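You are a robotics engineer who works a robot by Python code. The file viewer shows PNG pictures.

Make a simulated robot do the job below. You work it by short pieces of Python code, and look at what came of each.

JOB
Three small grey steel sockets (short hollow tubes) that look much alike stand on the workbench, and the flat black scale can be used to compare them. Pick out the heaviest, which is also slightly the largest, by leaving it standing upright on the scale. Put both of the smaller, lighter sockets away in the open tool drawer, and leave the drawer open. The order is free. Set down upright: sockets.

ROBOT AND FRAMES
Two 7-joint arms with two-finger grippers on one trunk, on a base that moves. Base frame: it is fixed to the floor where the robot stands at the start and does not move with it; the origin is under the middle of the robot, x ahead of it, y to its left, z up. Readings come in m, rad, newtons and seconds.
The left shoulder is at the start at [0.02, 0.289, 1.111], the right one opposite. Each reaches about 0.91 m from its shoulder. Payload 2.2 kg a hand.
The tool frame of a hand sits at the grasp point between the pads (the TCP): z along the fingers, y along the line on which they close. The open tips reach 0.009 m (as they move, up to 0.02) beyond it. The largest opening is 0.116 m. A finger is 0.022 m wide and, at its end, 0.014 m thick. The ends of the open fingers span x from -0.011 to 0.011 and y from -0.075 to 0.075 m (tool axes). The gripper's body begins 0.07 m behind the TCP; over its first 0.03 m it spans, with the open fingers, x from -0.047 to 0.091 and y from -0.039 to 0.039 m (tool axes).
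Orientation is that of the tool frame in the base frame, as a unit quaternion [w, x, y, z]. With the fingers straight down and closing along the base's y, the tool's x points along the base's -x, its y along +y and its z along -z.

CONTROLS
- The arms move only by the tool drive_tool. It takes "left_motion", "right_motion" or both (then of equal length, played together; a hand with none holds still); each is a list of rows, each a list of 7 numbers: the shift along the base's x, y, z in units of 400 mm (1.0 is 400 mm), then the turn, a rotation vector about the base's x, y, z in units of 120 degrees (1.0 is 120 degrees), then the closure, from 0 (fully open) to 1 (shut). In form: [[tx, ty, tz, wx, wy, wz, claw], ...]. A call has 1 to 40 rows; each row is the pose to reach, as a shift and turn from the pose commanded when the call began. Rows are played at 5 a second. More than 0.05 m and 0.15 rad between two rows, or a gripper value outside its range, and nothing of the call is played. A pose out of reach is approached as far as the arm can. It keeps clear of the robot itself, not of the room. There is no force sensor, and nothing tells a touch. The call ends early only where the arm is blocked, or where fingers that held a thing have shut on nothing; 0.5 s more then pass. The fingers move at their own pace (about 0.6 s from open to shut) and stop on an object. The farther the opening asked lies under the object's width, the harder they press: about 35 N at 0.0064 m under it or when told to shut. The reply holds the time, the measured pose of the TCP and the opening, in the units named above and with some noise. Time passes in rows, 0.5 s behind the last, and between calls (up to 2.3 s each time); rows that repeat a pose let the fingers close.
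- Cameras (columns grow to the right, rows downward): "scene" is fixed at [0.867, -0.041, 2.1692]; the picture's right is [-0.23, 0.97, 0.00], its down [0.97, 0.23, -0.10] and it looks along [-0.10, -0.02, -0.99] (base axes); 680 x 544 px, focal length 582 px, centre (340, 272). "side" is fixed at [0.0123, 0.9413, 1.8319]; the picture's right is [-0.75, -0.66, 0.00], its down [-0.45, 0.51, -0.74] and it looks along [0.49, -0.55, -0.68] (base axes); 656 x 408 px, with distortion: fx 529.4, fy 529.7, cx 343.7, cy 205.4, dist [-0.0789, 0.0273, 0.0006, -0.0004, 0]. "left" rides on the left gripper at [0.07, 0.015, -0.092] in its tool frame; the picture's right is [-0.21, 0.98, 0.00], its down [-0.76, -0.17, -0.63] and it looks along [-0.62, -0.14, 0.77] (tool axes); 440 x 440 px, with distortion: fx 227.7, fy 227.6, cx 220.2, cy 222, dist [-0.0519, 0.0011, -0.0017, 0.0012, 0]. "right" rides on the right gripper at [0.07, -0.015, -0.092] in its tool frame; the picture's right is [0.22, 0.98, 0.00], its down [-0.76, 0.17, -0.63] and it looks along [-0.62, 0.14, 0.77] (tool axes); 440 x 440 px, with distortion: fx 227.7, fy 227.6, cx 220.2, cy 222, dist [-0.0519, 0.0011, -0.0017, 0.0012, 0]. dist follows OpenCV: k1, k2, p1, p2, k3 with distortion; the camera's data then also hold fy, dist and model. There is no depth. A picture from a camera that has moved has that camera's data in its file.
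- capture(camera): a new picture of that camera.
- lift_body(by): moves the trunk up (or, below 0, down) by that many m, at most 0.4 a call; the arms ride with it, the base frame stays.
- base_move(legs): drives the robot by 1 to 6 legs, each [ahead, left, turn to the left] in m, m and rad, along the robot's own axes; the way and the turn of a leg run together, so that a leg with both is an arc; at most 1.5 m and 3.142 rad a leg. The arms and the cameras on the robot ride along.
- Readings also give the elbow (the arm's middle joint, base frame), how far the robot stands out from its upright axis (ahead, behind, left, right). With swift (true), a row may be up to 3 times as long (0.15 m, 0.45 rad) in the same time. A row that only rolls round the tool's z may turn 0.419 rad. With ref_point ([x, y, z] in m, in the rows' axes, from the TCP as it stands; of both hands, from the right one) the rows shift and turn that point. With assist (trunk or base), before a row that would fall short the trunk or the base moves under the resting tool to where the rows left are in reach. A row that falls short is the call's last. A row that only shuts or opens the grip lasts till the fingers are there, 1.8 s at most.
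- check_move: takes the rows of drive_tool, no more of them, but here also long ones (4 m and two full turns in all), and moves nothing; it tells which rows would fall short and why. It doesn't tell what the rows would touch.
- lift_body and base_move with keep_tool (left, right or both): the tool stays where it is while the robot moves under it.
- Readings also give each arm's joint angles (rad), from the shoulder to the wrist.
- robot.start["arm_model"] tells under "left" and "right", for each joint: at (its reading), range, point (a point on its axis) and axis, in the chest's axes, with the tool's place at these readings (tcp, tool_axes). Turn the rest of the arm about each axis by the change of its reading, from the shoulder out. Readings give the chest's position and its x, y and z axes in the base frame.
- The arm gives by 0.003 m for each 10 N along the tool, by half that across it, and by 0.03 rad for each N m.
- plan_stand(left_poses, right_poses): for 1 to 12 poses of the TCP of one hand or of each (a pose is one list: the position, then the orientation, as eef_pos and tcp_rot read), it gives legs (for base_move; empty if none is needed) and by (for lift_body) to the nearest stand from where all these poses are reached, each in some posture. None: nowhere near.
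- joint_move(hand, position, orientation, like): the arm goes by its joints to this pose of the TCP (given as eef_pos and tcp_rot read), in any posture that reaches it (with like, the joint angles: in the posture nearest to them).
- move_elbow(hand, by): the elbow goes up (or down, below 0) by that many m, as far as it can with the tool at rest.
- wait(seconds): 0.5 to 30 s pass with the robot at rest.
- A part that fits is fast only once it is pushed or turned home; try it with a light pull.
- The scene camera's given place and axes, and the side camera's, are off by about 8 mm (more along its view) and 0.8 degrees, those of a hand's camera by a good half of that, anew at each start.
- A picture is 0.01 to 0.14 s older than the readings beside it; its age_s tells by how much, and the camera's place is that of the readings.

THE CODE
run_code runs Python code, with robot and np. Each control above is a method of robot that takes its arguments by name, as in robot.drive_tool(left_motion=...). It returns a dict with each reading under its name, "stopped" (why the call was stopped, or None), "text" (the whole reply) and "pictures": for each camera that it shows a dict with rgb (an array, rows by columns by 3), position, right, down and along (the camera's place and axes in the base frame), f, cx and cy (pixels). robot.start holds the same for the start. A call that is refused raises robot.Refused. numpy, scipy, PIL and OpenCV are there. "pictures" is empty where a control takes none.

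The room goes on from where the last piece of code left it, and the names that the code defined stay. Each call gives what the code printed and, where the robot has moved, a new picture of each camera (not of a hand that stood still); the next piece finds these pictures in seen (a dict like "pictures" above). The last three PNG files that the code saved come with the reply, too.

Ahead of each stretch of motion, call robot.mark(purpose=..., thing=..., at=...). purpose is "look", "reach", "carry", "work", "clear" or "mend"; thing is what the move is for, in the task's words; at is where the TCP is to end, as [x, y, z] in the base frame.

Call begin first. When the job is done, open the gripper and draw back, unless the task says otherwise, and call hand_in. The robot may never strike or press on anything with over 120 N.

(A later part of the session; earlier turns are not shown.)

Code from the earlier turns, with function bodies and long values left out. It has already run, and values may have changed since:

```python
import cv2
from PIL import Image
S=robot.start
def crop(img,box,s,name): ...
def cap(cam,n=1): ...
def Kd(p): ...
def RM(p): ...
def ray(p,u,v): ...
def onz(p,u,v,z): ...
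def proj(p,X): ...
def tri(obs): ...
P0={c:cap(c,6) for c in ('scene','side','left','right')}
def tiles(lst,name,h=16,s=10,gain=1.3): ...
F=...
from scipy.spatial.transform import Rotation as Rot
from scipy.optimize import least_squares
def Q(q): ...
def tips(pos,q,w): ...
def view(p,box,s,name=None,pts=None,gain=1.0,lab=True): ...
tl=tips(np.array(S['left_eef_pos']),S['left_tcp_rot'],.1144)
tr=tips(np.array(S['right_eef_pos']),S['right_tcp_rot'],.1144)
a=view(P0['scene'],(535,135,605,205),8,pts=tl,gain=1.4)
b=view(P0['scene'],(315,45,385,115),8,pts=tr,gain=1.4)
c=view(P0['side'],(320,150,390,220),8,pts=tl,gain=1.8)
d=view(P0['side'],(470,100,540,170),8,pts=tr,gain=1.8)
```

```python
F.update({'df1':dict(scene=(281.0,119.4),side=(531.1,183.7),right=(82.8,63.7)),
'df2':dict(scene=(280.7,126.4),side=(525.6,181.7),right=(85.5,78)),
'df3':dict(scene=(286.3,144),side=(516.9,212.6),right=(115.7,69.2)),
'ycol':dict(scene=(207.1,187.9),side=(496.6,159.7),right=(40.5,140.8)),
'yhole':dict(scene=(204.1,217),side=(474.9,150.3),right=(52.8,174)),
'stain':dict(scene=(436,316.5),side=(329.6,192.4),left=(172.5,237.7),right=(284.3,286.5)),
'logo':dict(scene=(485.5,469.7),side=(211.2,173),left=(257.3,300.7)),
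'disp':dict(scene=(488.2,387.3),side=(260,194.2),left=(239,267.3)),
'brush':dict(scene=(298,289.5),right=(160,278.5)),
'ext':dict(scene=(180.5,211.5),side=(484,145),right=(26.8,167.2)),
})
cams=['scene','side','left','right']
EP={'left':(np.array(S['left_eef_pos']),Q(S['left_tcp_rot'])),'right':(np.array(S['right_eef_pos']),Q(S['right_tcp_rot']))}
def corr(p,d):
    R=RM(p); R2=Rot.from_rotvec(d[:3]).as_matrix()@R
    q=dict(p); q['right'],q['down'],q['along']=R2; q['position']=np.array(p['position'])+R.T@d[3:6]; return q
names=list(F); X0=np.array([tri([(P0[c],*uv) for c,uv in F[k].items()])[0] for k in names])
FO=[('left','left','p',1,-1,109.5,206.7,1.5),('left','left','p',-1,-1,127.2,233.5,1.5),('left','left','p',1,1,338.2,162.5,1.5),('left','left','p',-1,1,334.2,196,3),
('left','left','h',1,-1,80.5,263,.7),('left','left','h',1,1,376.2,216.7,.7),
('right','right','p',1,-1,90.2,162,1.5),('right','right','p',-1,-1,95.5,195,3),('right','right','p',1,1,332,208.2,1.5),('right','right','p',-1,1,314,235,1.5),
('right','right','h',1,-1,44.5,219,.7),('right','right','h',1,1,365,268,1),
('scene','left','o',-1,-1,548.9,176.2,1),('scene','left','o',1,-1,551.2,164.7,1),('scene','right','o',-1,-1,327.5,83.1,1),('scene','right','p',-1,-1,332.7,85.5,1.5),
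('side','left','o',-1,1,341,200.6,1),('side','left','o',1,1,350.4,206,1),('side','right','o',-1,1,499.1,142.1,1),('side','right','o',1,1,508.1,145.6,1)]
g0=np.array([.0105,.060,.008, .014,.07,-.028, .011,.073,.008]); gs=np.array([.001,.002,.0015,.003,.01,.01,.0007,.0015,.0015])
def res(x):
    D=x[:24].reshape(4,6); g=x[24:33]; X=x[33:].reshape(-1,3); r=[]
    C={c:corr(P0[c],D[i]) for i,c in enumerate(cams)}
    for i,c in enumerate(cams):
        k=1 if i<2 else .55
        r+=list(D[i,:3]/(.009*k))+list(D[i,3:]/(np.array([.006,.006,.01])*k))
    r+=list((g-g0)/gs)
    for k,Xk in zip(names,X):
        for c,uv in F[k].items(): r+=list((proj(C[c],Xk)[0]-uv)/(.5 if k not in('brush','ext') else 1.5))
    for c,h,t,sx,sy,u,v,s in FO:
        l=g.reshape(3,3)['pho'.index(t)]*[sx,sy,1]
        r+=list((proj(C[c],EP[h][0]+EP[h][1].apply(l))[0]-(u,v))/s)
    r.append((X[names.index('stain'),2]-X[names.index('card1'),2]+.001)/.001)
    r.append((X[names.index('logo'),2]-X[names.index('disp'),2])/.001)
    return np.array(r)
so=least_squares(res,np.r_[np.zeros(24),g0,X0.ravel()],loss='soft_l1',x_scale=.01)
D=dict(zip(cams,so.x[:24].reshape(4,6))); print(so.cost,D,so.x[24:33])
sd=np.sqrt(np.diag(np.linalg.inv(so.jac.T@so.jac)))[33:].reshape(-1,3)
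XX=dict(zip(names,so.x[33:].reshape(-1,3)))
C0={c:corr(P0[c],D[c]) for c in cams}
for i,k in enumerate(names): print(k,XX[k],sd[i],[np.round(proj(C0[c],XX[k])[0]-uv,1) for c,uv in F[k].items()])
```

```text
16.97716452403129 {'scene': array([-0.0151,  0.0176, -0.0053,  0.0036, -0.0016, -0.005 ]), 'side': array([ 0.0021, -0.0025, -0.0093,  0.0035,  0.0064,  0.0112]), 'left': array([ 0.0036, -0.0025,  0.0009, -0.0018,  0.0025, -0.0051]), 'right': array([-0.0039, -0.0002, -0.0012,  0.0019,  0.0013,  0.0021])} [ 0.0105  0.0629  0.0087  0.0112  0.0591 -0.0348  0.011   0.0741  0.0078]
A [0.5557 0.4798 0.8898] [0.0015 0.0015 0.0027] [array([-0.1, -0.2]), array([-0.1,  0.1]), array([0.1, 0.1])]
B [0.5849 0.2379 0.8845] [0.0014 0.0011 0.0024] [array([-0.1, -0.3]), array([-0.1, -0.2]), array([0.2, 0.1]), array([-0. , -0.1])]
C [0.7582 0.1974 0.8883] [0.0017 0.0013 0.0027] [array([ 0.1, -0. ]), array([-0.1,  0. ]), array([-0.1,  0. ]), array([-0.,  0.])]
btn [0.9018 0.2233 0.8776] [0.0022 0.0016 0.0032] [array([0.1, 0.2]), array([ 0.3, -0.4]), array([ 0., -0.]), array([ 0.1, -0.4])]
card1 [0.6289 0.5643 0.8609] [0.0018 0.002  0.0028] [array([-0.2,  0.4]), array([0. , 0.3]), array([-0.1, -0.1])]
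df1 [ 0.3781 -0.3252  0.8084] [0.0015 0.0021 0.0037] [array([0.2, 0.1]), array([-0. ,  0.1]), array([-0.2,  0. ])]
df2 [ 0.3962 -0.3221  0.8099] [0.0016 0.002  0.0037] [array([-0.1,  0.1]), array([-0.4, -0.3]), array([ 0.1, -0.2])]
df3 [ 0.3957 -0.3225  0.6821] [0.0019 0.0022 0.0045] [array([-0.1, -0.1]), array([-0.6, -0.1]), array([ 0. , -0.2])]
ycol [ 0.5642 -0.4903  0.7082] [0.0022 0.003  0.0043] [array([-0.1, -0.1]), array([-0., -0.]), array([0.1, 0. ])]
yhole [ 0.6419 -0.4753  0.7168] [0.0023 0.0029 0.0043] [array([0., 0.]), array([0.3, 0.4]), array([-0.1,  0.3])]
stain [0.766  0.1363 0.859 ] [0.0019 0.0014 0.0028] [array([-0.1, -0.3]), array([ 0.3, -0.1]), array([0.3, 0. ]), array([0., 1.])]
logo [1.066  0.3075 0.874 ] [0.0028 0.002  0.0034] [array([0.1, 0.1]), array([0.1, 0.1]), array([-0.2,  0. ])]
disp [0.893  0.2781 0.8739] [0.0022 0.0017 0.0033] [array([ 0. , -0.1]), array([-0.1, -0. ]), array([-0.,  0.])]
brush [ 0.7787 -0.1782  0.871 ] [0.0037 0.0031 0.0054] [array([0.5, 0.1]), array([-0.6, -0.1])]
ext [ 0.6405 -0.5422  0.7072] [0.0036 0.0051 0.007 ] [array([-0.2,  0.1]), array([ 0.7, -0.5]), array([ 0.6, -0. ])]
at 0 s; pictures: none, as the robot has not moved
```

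```python
sc=C0['scene']; ZB=.8595
e1=onz(sc,20,80+507/4,ZB); e2=onz(sc,680,220+122/4,ZB); print('edge',e1,e2)
t=(e2-e1)/np.linalg.norm(e2-e1); n=np.array([t[1],-t[0],0]); print(t,n,np.degrees(np.arctan2(n[1],n[0])),e1@n)
for nm,uv,z in [('wheelR',(346,180),.05),('wheelL',(449,204),.05),('wheelRo',(340,170),.05),('wheelLo',(459,195),.05),('post',(173,82),0),('sc1',(450,374),.874),('sc2',(527.5,378.5),.874),('sc3',(523,482),.874),('sc4',(445,476),.874),('scC',(486.5,427.7),.874),('dfar',(44,105),.809)]:
    X=onz(sc,*uv,z); print(nm,X,round(X@n,3),round(X@t,3))
for uv in [(525/3,383/3),(927/3,406/3)]:
    for z in (0,.1): X=onz(C0['right'],*uv,z); print('cab',X,X@n)
X,e=tri([(C0['left'],795/3,280/3),(C0['right'],1219/3,607/3),(C0['side'],180+872/5,140+797/5)]); print('handle',X,e,X@n)
def ortho(p,z,n0,n1,t0,t1,s=2000,gain=1.0,grid=.05):
    a=np.arange(n0,n1,1/s); b=np.arange(t0,t1,1/s); A,B=np.meshgrid(a,b,indexing='ij')
    X=A[...,None]*n+B[...,None]*t+np.array([0,0,z]); uv=proj(p,X.reshape(-1,3)).reshape(*A.shape,2).astype(np.float32)-.5
    im=np.clip(cv2.remap(p['rgb'],uv[...,0],uv[...,1],cv2.INTER_CUBIC)*gain,0,255).astype(np.uint8)
    for x in np.arange(np.ceil(n0/grid)*grid,n1,grid):
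        cv2.putText(im,'%.2f'%x,(0,int((x-n0)*s)),0,.45,(255,255,0))
        for y in np.arange(np.ceil(t0/grid)*grid,t1,grid):
            cv2.drawMarker(im,(int((y-t0)*s),int((x-n0)*s)),(0,255,255),0,6); cv2.putText(im,'%.2f'%y,(int((y-t0)*s)-15,12),0,.45,(255,255,0))
    return im
Image.fromarray(ortho(sc,.697,.28,.66,-.98,-.36)).save('a.png')
Image.fromarray(ortho(C0['right'],.697,.28,.76,-.98,-.36,gain=1.5)).save('b.png')
view(sc,(310,0,510,220),5,'c.png',gain=1.4);
for k in XX: print(k,round(XX[k]@n,4),round(XX[k]@t,4))
```

```text
edge [ 0.737  -0.8591  0.8595] [0.4955 0.6416 0.8595]
[-0.1589  0.9873 -0.    ] [0.9873 0.1589 0.    ] 9.142396468776763 0.5911006637190389
wheelR [ 0.2829 -0.1909  0.05  ] 0.249 -0.233
wheelL [0.2866 0.2033 0.05  ] 0.315 0.155
wheelRo [ 0.2504 -0.2216  0.05  ] 0.212 -0.259
wheelLo [0.2448 0.2324 0.05  ] 0.279 0.191
post [ 0.0354 -0.9492  0.    ] -0.116 -0.943
sc1 [0.8841 0.1909 0.874 ] 0.903 0.048
sc2 [0.8548 0.3577 0.874 ] 0.901 0.217
sc3 [1.0722 0.3902 0.874 ] 1.121 0.215
sc4 [1.0988 0.2252 0.874 ] 1.121 0.048
scC [0.9786 0.2916 0.874 ] 1.013 0.132
dfar [ 0.4723 -0.9074  0.809 ] 0.322 -0.971
cab [ 0.7074 -0.2818  0.    ] 0.6536244587748461
cab [ 0.6749 -0.2693  0.1   ] 0.6234826423383284
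cab [0.5958 0.4094 0.    ] 0.6532617711541184
cab [0.5725 0.3645 0.1   ] 0.6231500588482294
handle [0.5049 0.3612 0.7988] [0.0325, 0.0202, 0.0218] 0.5558650625431962
A 0.6249 0.3854
B 0.6152 0.142
C 0.7799 0.0744
btn 0.9259 0.0772
card1 0.7106 0.4572
df1 0.3217 -0.3812
df2 0.3399 -0.3809
df3 0.3394 -0.3813
ycol 0.4791 -0.5737
yhole 0.5582 -0.5713
stain 0.7779 0.0129
logo 1.1013 0.1342
disp 0.9258 0.1326
brush 0.7405 -0.2997
ext 0.5462 -0.6371
at 0 s; pictures: a.png, b.png, c.png
```

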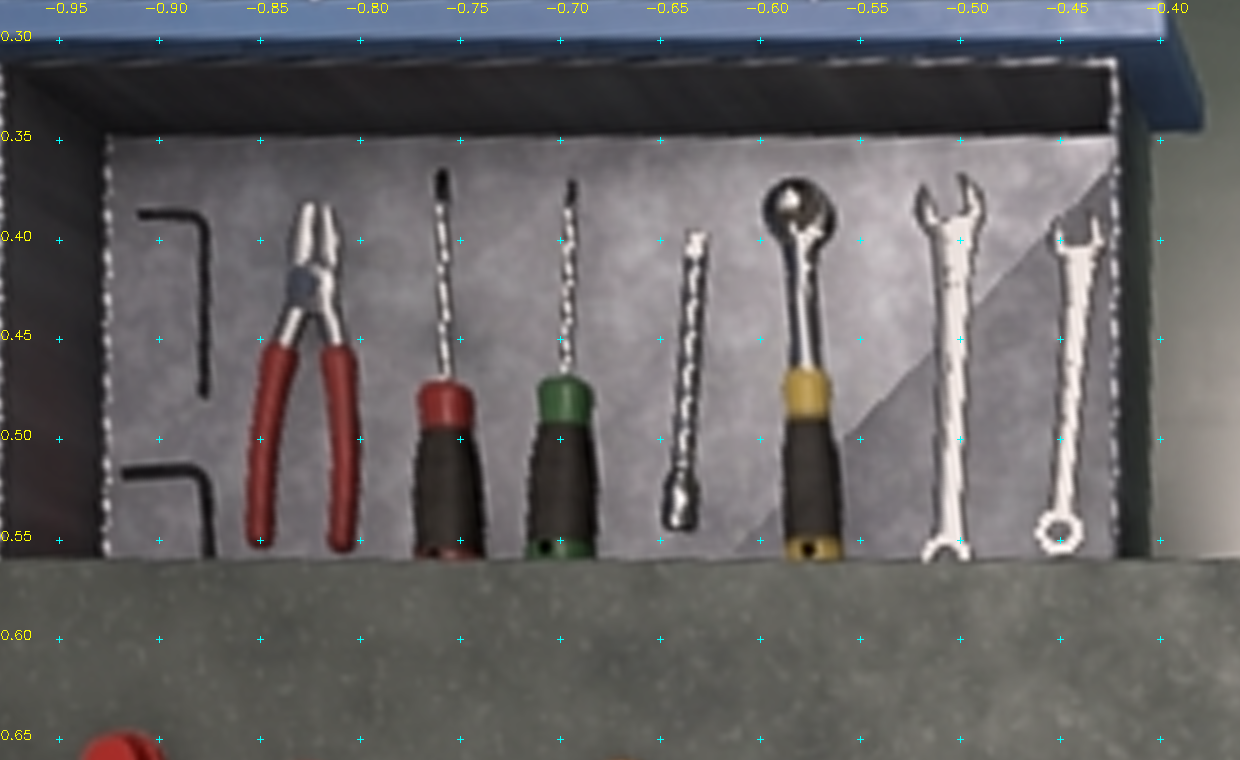

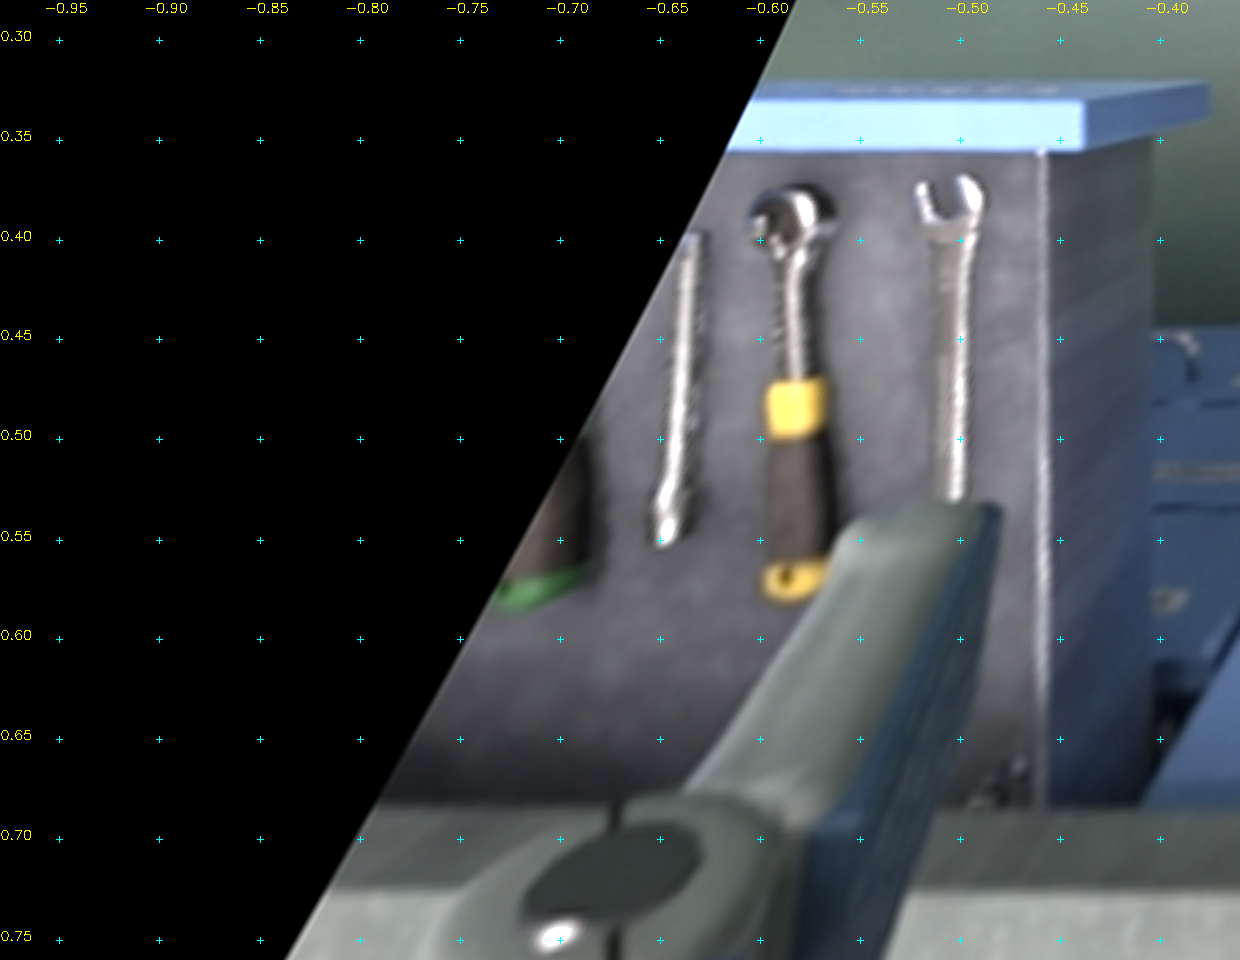

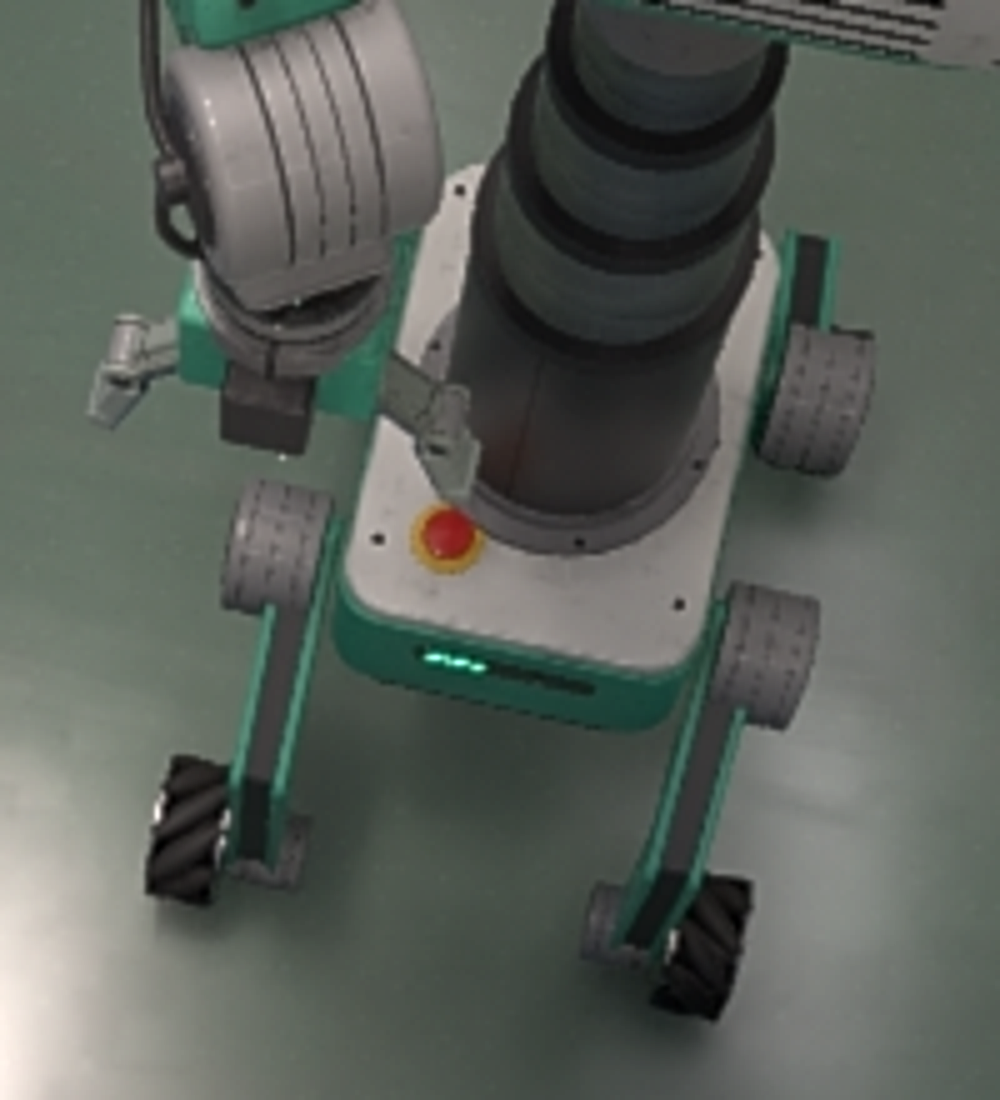

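```python
from scipy.interpolate import PchipInterpolator
R0=Rot.from_euler('y',180,degrees=True)
def ori(yaw,tilt=0): return Rot.from_euler('z',yaw,degrees=True)*Rot.from_euler('y',-tilt,degrees=True)*R0
def wq(R): q=R.as_quat(); return [q[3],q[0],q[1],q[2]]
def NT(a,b,z): return a*n+b*t+np.array([0,0,z])
UP=np.array([0,0,1.])
cl=lambda w: float(np.clip(1-w/.116,0,1))
CMD={h:[EP[h][0].copy(),R0,0.] for h in EP}
def plan(h,wps,v=.04,w=.11,start=None):
    p0,r0,c0=start or CMD[h]
    Y=np.array([np.r_[0,0,0,0,0,0,c0]]+[np.r_[np.array(p)-p0,(r*r0.inv()).as_rotvec(),c] for p,r,c in wps])
    d=np.diff(Y,axis=0); L=np.maximum(np.maximum(np.linalg.norm(d[:,:3],axis=1)/v,np.linalg.norm(d[:,3:6],axis=1)/w),.05)
    s=np.r_[0,np.cumsum(L)]; f=PchipInterpolator(s,Y); ss=np.linspace(0,s[-1],600); Z=f(ss); d=np.diff(Z,axis=0)
    a=np.r_[0,np.cumsum(np.maximum(np.linalg.norm(d[:,:3],axis=1)/v,np.linalg.norm(d[:,3:6],axis=1)/w)+1e-9)]
    N=2
    while True:
        k=np.arange(N); sp=np.minimum(1,np.minimum((k+1)/2.5,(N-k-.4)/3.))
        if sp.sum()>=a[-1]: break
        N+=1
    Z=f(np.interp(np.cumsum(sp)/sp.sum()*a[-1],a,ss))
    return [[*map(float,z[:3]/.4),*map(float,z[3:6]/np.radians(120)),float(np.clip(z[6],0,1))] for z in Z]
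def rep(r,h):
    print('stopped',r['stopped'],'t',r['time'],'pos',r[h+'_eef_pos'],'err',np.array(r[h+'_eef_pos'])-CMD[h][0],'rot err',(Q(r[h+'_tcp_rot'])*CMD[h][1].inv()).as_rotvec(),'w',r[h+'_grip_width'],'\n q',r[h+'_joint angles'],'elbow',r[h+'_elbow'],'chest',r['chest position'])
def go(h,wps,v=.04,w=.11,then=()):
    rows=plan(h,wps,v,w)
    for c in then: rows.append(rows[-1][:6]+[c])
    r=robot.drive_tool(**{h+'_motion':rows}); CMD[h]=[np.array(wps[-1][0],float),wps[-1][1],rows[-1][6]]; rep(r,h)
    if r['stopped']: print(r['text'])
    return r
RA=ori(12,24); zA=RA.apply([0,0,1])
gA=np.r_[XX['A'][:2],ZB+.021]-.008*zA
preA=gA-.04*zA+.02*UP
rows=plan('left',[(preA-.03*zA+.03*UP+[0,-.01,0],RA,cl(.07)),(preA,RA,cl(.06))]); print(len(rows),gA,preA)
print(robot.check_move(left_motion=rows)['text'])
sA=NT(1.0,.132,.874+.028)
print(robot.plan_stand(left_poses=[[*sA,*wq(ori(-3,24))],[*(sA+.06*UP),*wq(ori(-3,24))]],right_poses=[[*XX['B'],*wq(ori(30))],[*XX['C'],*wq(ori(30))],[*NT(.44,-.54,.725),*wq(ori(-81))],[*NT(.44,-.54,.95),*wq(ori(-81))]])['text'])
```

```text
10 [0.5525 0.4791 0.8878] [0.5366 0.4758 0.9444]
every row is in reach
legs: [[0.3, 0.15, 0.0]]
by: 0.1
at 0 s; pictures: scene, side
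```

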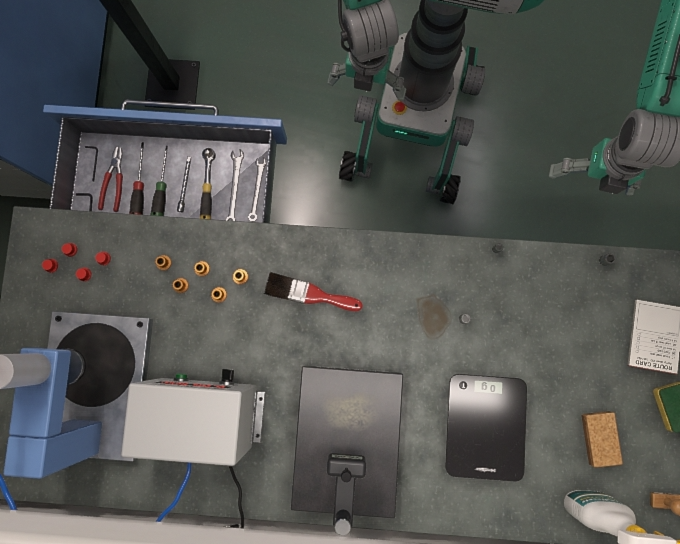

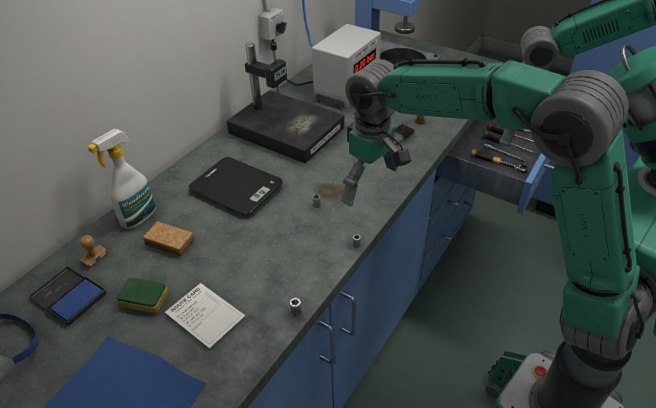

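```python
def chk(h,wps):
    p0,r0,c0=CMD[h]
    rows=[[*map(float,(np.array(p)-p0)/.4),*map(float,(r*r0.inv()).as_rotvec()/np.radians(120)),c0] for p,r in wps]
    return robot.check_move(**{h+'_motion':rows})['text']
for n0,t0 in [(.24,.03),(.27,.03),(.29,.03)]:
    o=np.array([n0,t0,0])
    print(n0,'L',chk('left',[(np.array([.997,.132,.96])-o,ori(-14,24)),(np.array([.997,.132,.902])-o,ori(-14,24))]))
    print(n0,'R',chk('right',[(np.array([.615,.142,.89])-o,ori(30)),(np.array([.5,-.3,.97])-o,ori(-30)),(np.array([.44,-.54,.92])-o,ori(-90)),(np.array([.44,-.54,.725])-o,ori(-90)),(np.array([.44,-.54,.95])-o,ori(-90)),(np.array([.78,.074,.89])-o,ori(20))]))
```

```text
0.24 L every row is in reach
0.24 R right hand would fall short: row 2, 3, 4, 5, 6 (row 2: joint 4 at its end (1 is at the shoulder); short by 0.111 m and 0.244 rad; another posture of the arm reaches the last pose; with assist the robot looks for a place from which the rows are in reach)
0.27 L every row is in reach
0.27 R right hand would fall short: row 2, 3, 4, 5, 6 (row 2: joint 4 at its end (1 is at the shoulder); short by 0.163 m and 0.367 rad; another posture of the arm reaches the last pose; with assist the robot looks for a place from which the rows are in reach)
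0.29 L every row is in reach
0.29 R right hand would fall short: row 2, 3, 4, 5, 6 (row 2: joint 4 at its end (1 is at the shoulder); short by 0.191 m and 0.436 rad; another posture of the arm reaches the last pose; with assist the robot looks for a place from which the rows are in reach)
at 0 s; pictures: scene, side
```

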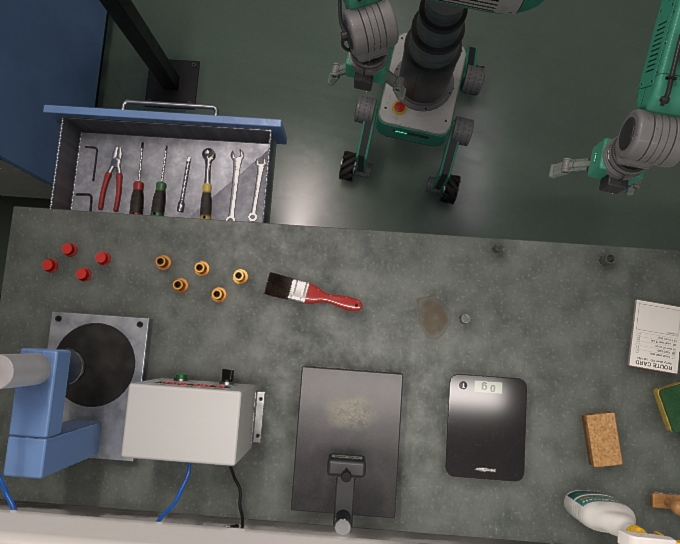

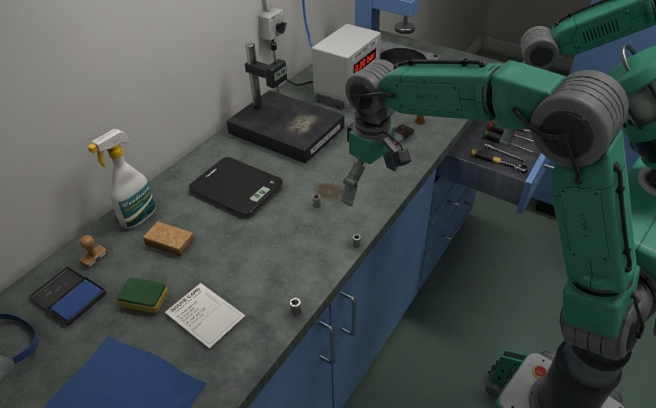

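```python
for n0,t0 in [(.25,.05),(.255,.08),(.255,.11)]:
    o=np.array([n0,t0,0])
    print(n0,t0,'L',chk('left',[(np.array([.625,.385,.97])-o,ori(3,24)),(np.array([.997,.135,.96])-o,ori(-17,24)),(np.array([.997,.135,.902])-o,ori(-17,24))]))
    print(n0,t0,'L2',chk('left',[(np.array([.997,.135,.96])-o,ori(-17,24)),(np.array([.997,.135,.902])-o,ori(-17,24))]))
    print(n0,t0,'R',chk('right',[(np.array([.78,.074,.89])-o,ori(10)),(np.array([.66,-.3,.97])-o,ori(-30)),(np.array([.44,-.54,.92])-o,ori(-90)),(np.array([.44,-.54,.725])-o,ori(-90)),(np.array([.44,-.54,.95])-o,ori(-90)),(np.array([.66,-.3,.97])-o,ori(-30)),(np.array([.615,.142,.89])-o,ori(10))]))
```

```text
0.25 0.05 L every row is in reach
0.25 0.05 L2 every row is in reach
0.25 0.05 R every row is in reach
0.255 0.08 L left hand would fall short: row 1 (row 1: joint 1, 4 at its end (1 is at the shoulder); short by 0.005 m and 0.017 rad; another posture of the arm reaches the last pose; with assist the robot looks for a place from which the rows are in reach)
0.255 0.08 L2 every row is in reach
0.255 0.08 R every row is in reach
0.255 0.11 L left hand would fall short: row 1 (row 1: joint 4 at its end (1 is at the shoulder); short by 0.005 m and 0.017 rad; another posture of the arm reaches the last pose; with assist the robot looks for a place from which the rows are in reach)
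0.255 0.11 L2 every row is in reach
0.255 0.11 R every row is in reach
at 0 s; pictures: scene, side
```

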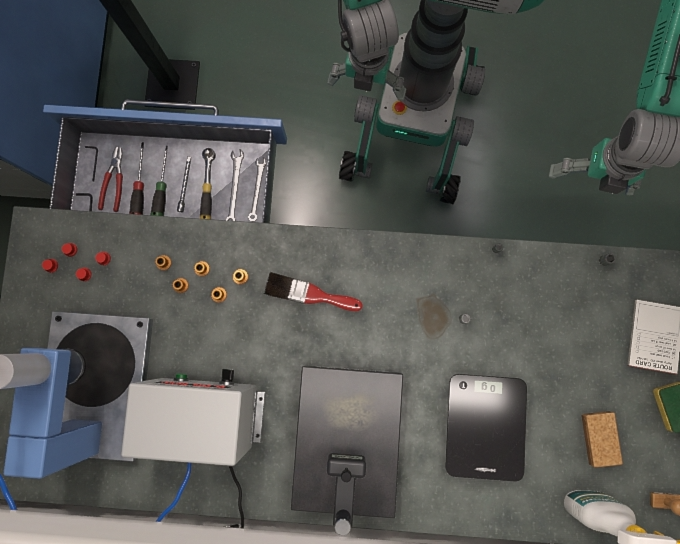

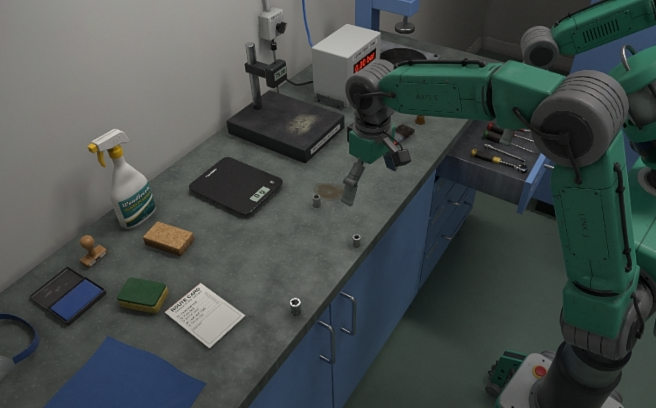

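```python
robot.mark(purpose='reach',thing='largest socket',at=list(map(float,gA)))
r=go('left',[(preA-.03*zA+.03*UP+[0,-.01,0],RA,cl(.07)),(preA,RA,cl(.06))])
p=corr(cap('left',4),D['left']); PL1=p
def ring(c,d,z,k=12): return np.array([[c[0]+d/2*np.cos(a),c[1]+d/2*np.sin(a),z] for a in np.arange(k)*2*np.pi/k])
u,v=proj(p,XX['A'])[0].astype(int); print(u,v)
view(p,(u-60,v-60,u+60,v+60),8,'a.png',np.r_[ring(XX['A'],.022,XX['A'][2]),ring(XX['A'],.022,ZB)],1.4,False);
```

```text
stopped None t 3.2 pos [0.5333, 0.4778, 0.9462] err [-0.0033  0.002   0.0018] rot err [ 0.0007 -0.0003 -0.0004] w 0.0597 
 q [2.585, 0.288, -0.257, 1.892, -0.113, -0.22, -0.079] elbow [0.2288, 0.3992, 1.3904] chest [0.0038, 0.0018, 1.1099]
218 157
at 3 s; pictures: scene, left, side, a.png
```

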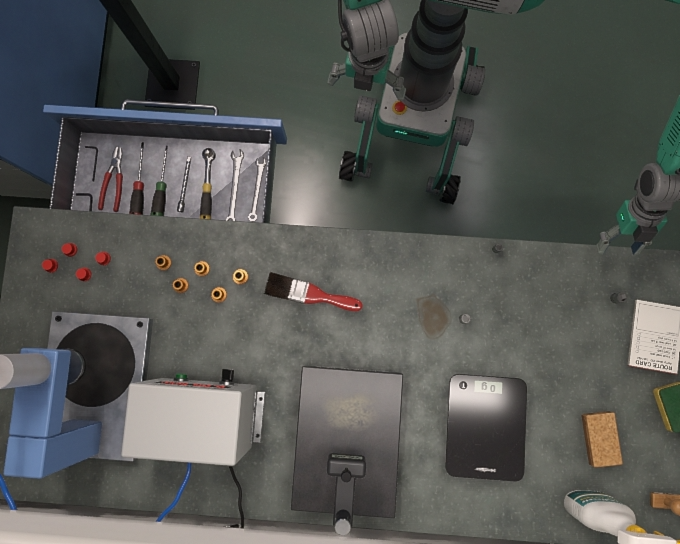

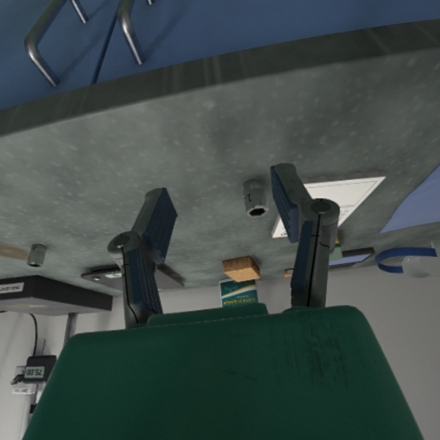

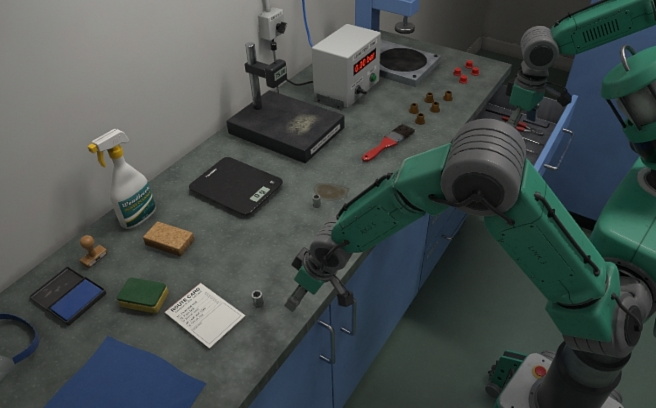

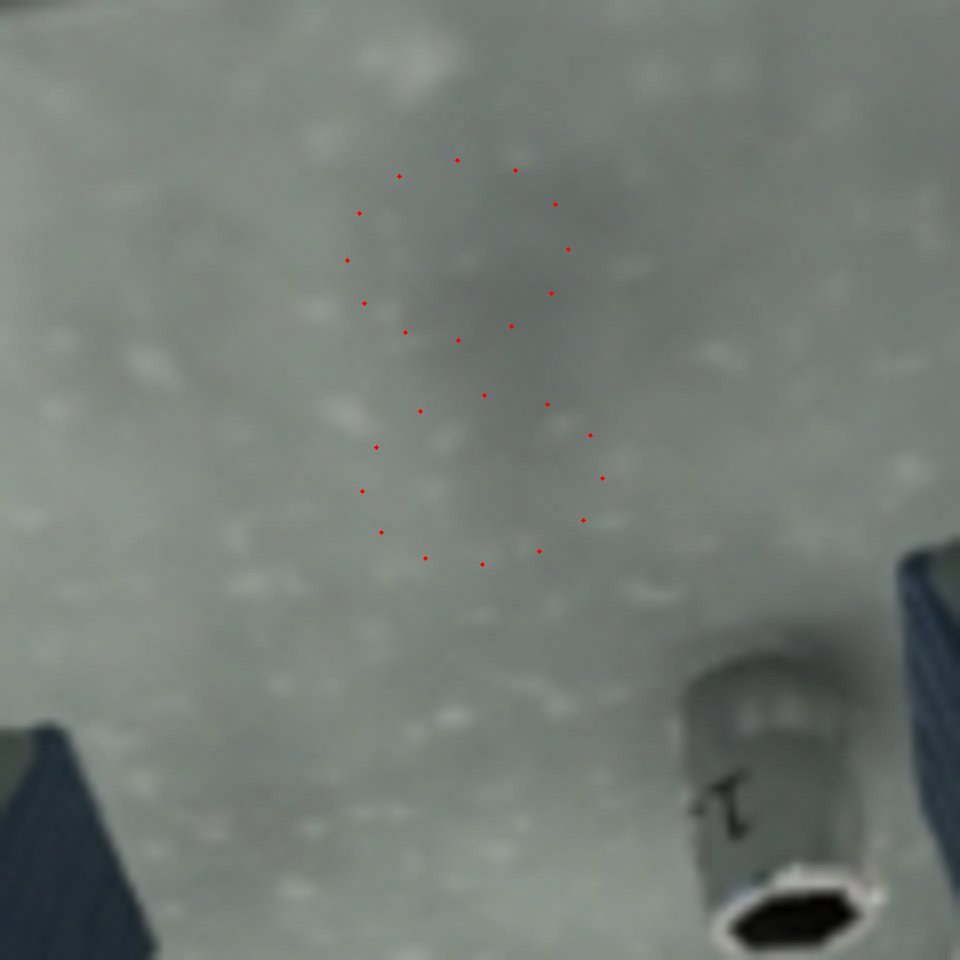

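```python
C1={c:corr(cap(c,6),D[c]) for c in cams}
tiles([(C1['scene'],619,297),(C1['scene'],498,248),(C1['scene'],465,318),(C1['side'],257,298),(C1['side'],356,240),(C1['side'],316,201)],'a.png')
view(C1['left'],(225,165,285,230),14,'b.png',gain=1.5)
view(C1['left'],(10,225,70,285),14,'c.png',np.r_[ring(XX['C'],.020,XX['C'][2]),ring(XX['C'],.020,ZB)],1.5,False);
```

```text
at 3 s; pictures: a.png, b.png, c.png
```

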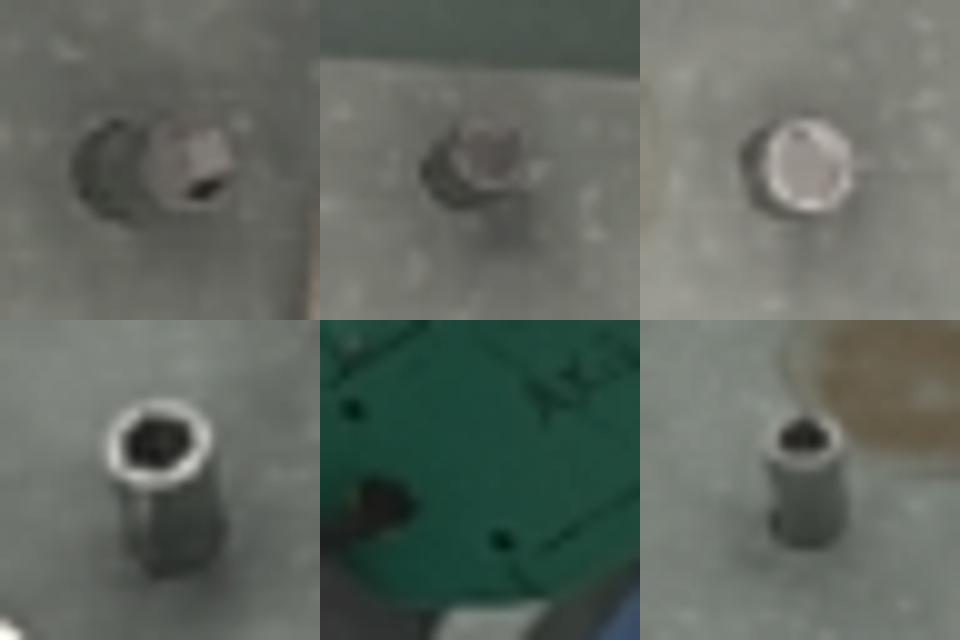

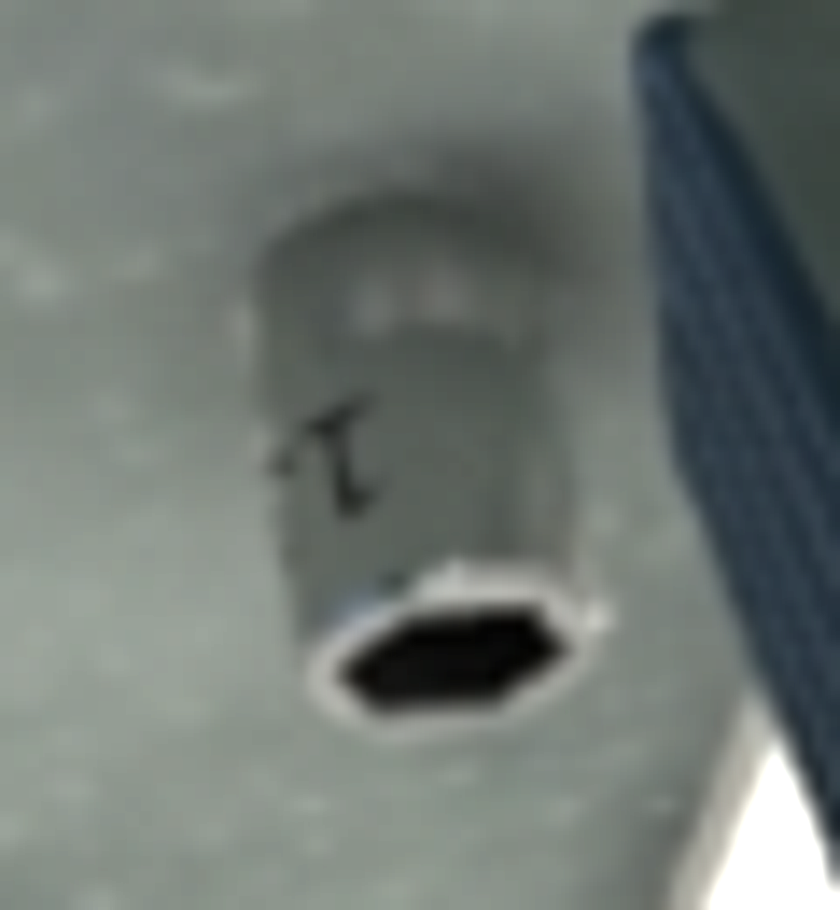

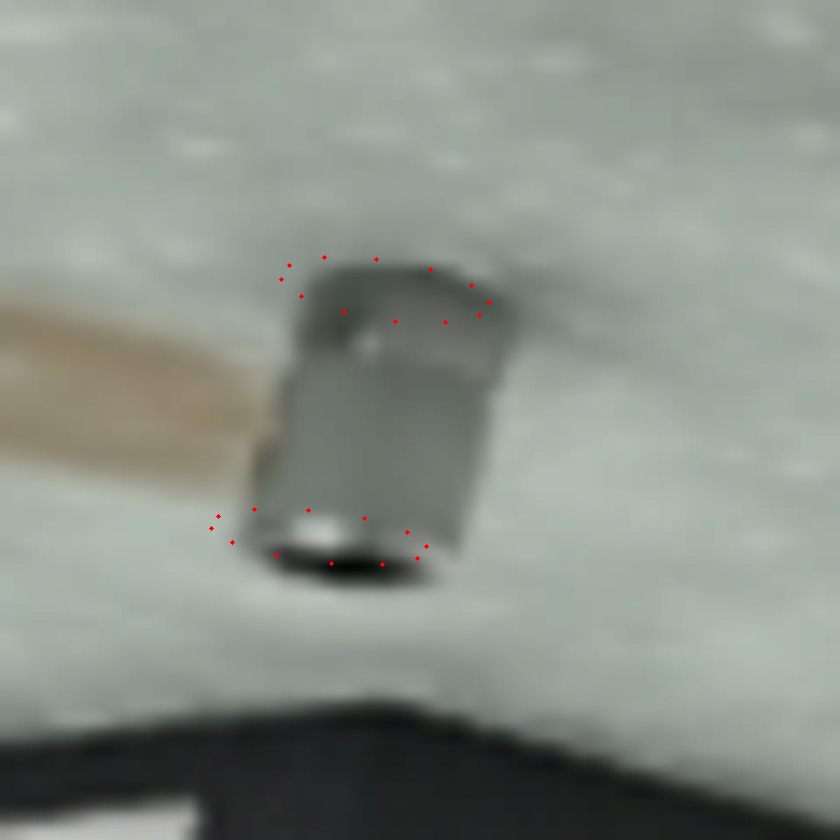

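```python
obsA=[(C1['scene'],603+19.3,281+16.2),(C1['side'],241+15.9,282+12.4),(C1['left'],225+452/14,165+660/14)]
A2,e=tri(obsA); print(A2,e,tri(obsA[:2]))
print('diam',21.8/227.7*((A2-C1['left']['position'])@C1['left']['along']),'C',15.7/15.6*.020)
rr=robot.capture(camera='left'); print(rr.keys(),rr['pictures']['left']['position'],robot.capture(camera='left')['pictures']['left']['position'],seen['left']['position'],CMD['left'][0]+RA.apply([.07,.015,-.092]))
print(P0['left']['position'],S['pictures']['left']['position'],EP['left'][0]+R0.apply([.07,.015,-.092]))
print(r['text'])
view(C1['left'],(225,165,285,230),14,'b.png',np.r_[ring(A2,.023,A2[2]),ring(A2,.023,ZB)],1.5,False);
```

```text
[0.6346 0.5203 0.8924] [0.001, 0.0015, 0.0015] (array([0.6346, 0.5202, 0.8901]), [0.0003, 0.0003])
diam 0.022688630599851628 C 0.020128205128205127
dict_keys(['stopped', 'text', 'taken', 'pictures']) [0.4327 0.4714 1.0019] [0.4327 0.4714 1.0019] [0.4327 0.4714 1.0019] [0.4343 0.4694 0.9999]
[0.4195 0.3316 1.2573] [0.4195 0.3316 1.2573] [0.4185 0.33   1.2577]
time: 3.2
left_eef_pos: [0.5333, 0.4778, 0.9462]
left_tcp_rot: [0.207, -0.102, 0.973, 0.022]
left_grip_width: 0.0597
left_joint angles: [2.585, 0.288, -0.257, 1.892, -0.113, -0.22, -0.079]
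left_elbow: [0.2288, 0.3992, 1.3904]
right_eef_pos: [0.3826, -0.1193, 1.1132]
right_tcp_rot: [-0.001, 0.0, 1.0, 0.0]
right_grip_width: 0.1145
right_joint angles: [2.953, 0.012, 0.501, 1.937, -0.117, -1.047, 0.55]
right_elbow: [0.1133, -0.2776, 1.464]
left joints allow a turn about the tool's z of: [3.84, -4.189]
trunk travel left (down, up): [-0.254, 0.236]
robot x, y, heading: [0.0023, 0.002, -0.002]
stands out: [0.561, 0.274, 0.527, 0.354]
chest position: [0.0038, 0.0018, 1.1099]
chest axes: [[1.0, 0.0, -0.0033], [0.0, 1.0, -0.0017], [0.0033, 0.0017, 1.0]]
at 3 s; pictures: b.png
```

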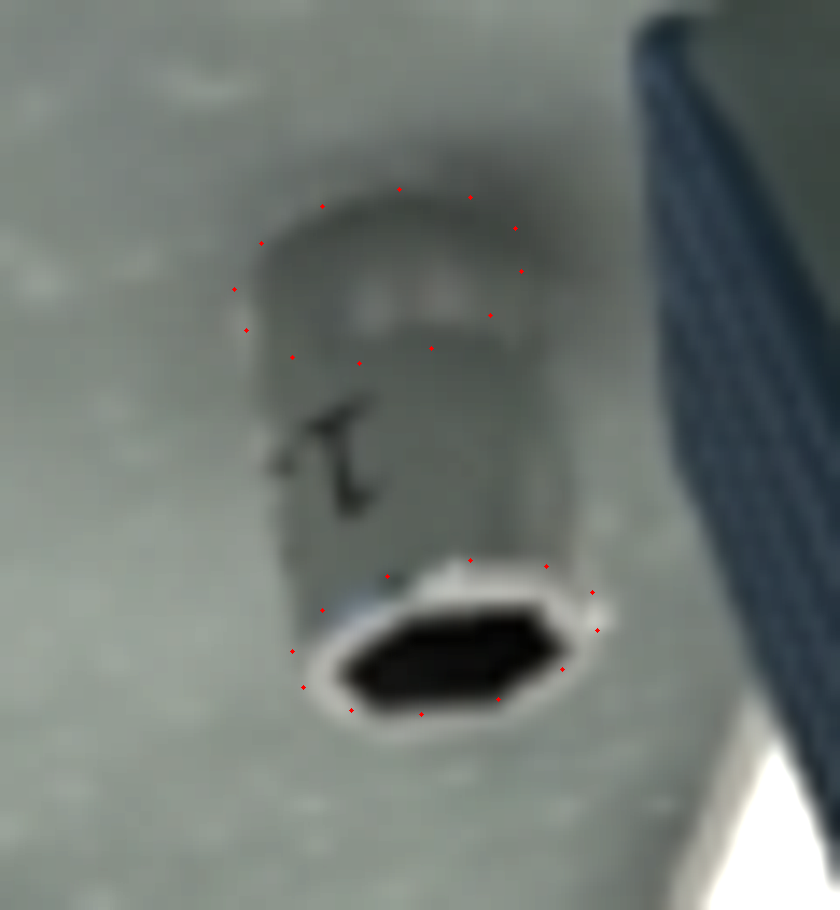

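```python
RA=ori(16,24); zA=RA.apply([0,0,1])
gA=np.r_[A2[0],A2[1]-.001,ZB+.022]-.008*zA
robot.mark(purpose='reach',thing='largest socket',at=list(map(float,gA)))
r=go('left',[(gA-.045*zA+.005*UP,RA,cl(.06)),(gA,RA,cl(.055))],v=.03)
p=corr(cap('left',3),D['left']); PL2=p
u,v=proj(p,A2)[0].astype(int); print(u,v)
view(p,(u-100,v-120,u+100,v+60),5,'a.png',np.r_[ring(A2,.0225,A2[2]),ring(A2,.0225,ZB)],1.4,False);
```

```text
stopped None t 4.9 pos [0.6318, 0.5181, 0.8916] err [ 0.0003 -0.0003  0.0028] rot err [-0.0056 -0.0009 -0.0016] w 0.0535 
 q [2.264, 0.342, -0.178, 1.452, -0.072, -0.347, -0.052] elbow [0.3039, 0.418, 1.3047] chest [0.0035, 0.003, 1.1108]
226 214
at 5 s; pictures: scene, left, side, a.png
```

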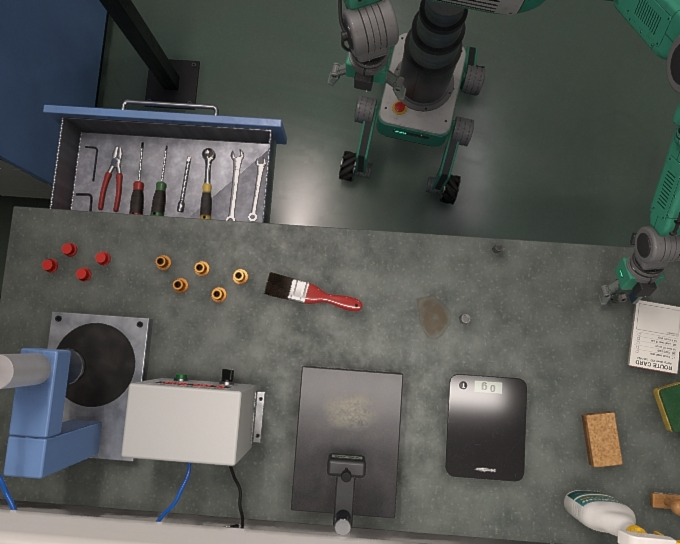

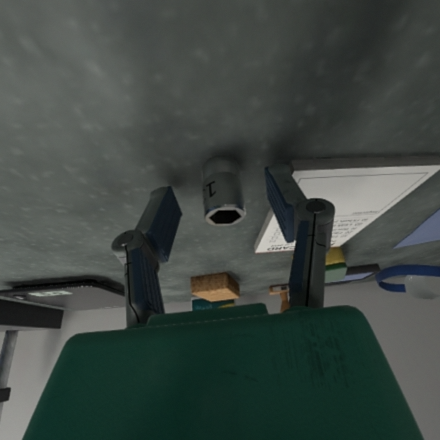

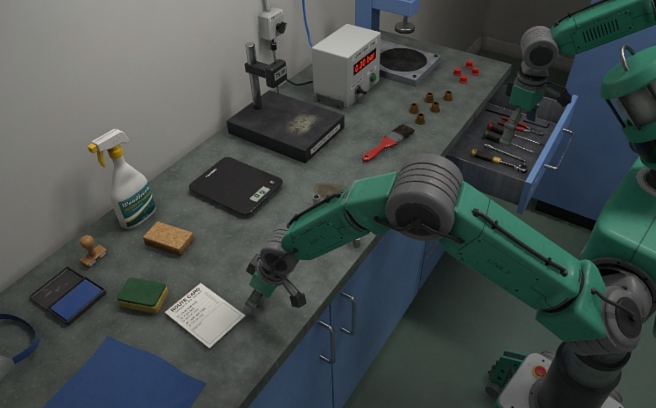

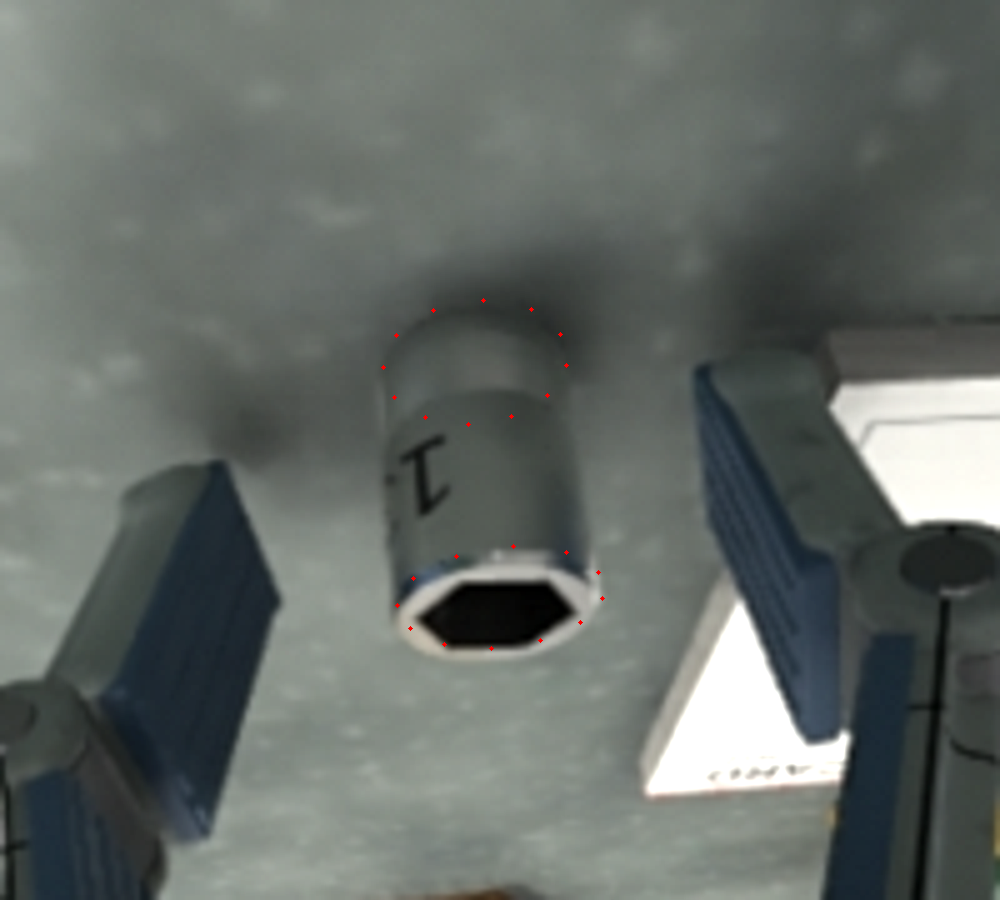

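```python
def grip(h,c):
    r=robot.drive_tool(**{h+'_motion':[[0,0,0,0,0,0,float(c)]]}); CMD[h][2]=c; rep(r,h); return r
rgA=grip('left',1.0)
if .017<rgA['left_grip_width']<.027:
    robot.mark(purpose='carry',thing='largest socket',at=list(map(float,NT(.997,.135,.905))))
    r=go('left',[(gA+.075*UP,RA,1.)],v=.035)
    p=corr(cap('left',3),D['left']); PL3=p
    Image.fromarray(np.hstack([view(rgA['pictures']['left'],(170,140,290,270),5,gain=1.5),view(p,(170,140,290,270),5,gain=1.5)])).save('a.png')
```

```text
stopped None t 6.2 pos [0.6313, 0.5179, 0.8918] err [-0.0002 -0.0005  0.003 ] rot err [-0.0035  0.0014 -0.003 ] w 0.0187 
 q [2.264, 0.339, -0.18, 1.452, -0.072, -0.351, -0.051] elbow [0.2997, 0.4171, 1.3052] chest [0.0034, 0.0029, 1.1108]
stopped None t 7.5 pos [0.6312, 0.5172, 0.9677] err [-0.0003 -0.0012  0.0039] rot err [-0.0019  0.0036 -0.0026] w 0.0187 
 q [2.398, 0.311, -0.209, 1.445, -0.073, -0.489, -0.047] elbow [0.2728, 0.4047, 1.3435] chest [0.0034, 0.0029, 1.1108]
Traceback (most recent call last):
  File "code14", line 8, in <module>
    Image.fromarray(np.hstack([view(rgA['pictures']['left'],(170,140,290,270),5,gain=1.5),view(p,(170,140,290,270),5,gain=1.5)])).save('a.png')
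                                    ~~~~~~~~~~~~~~~^^^^^^^^
KeyError: 'left'
at 8 s; pictures: scene, left, side
```

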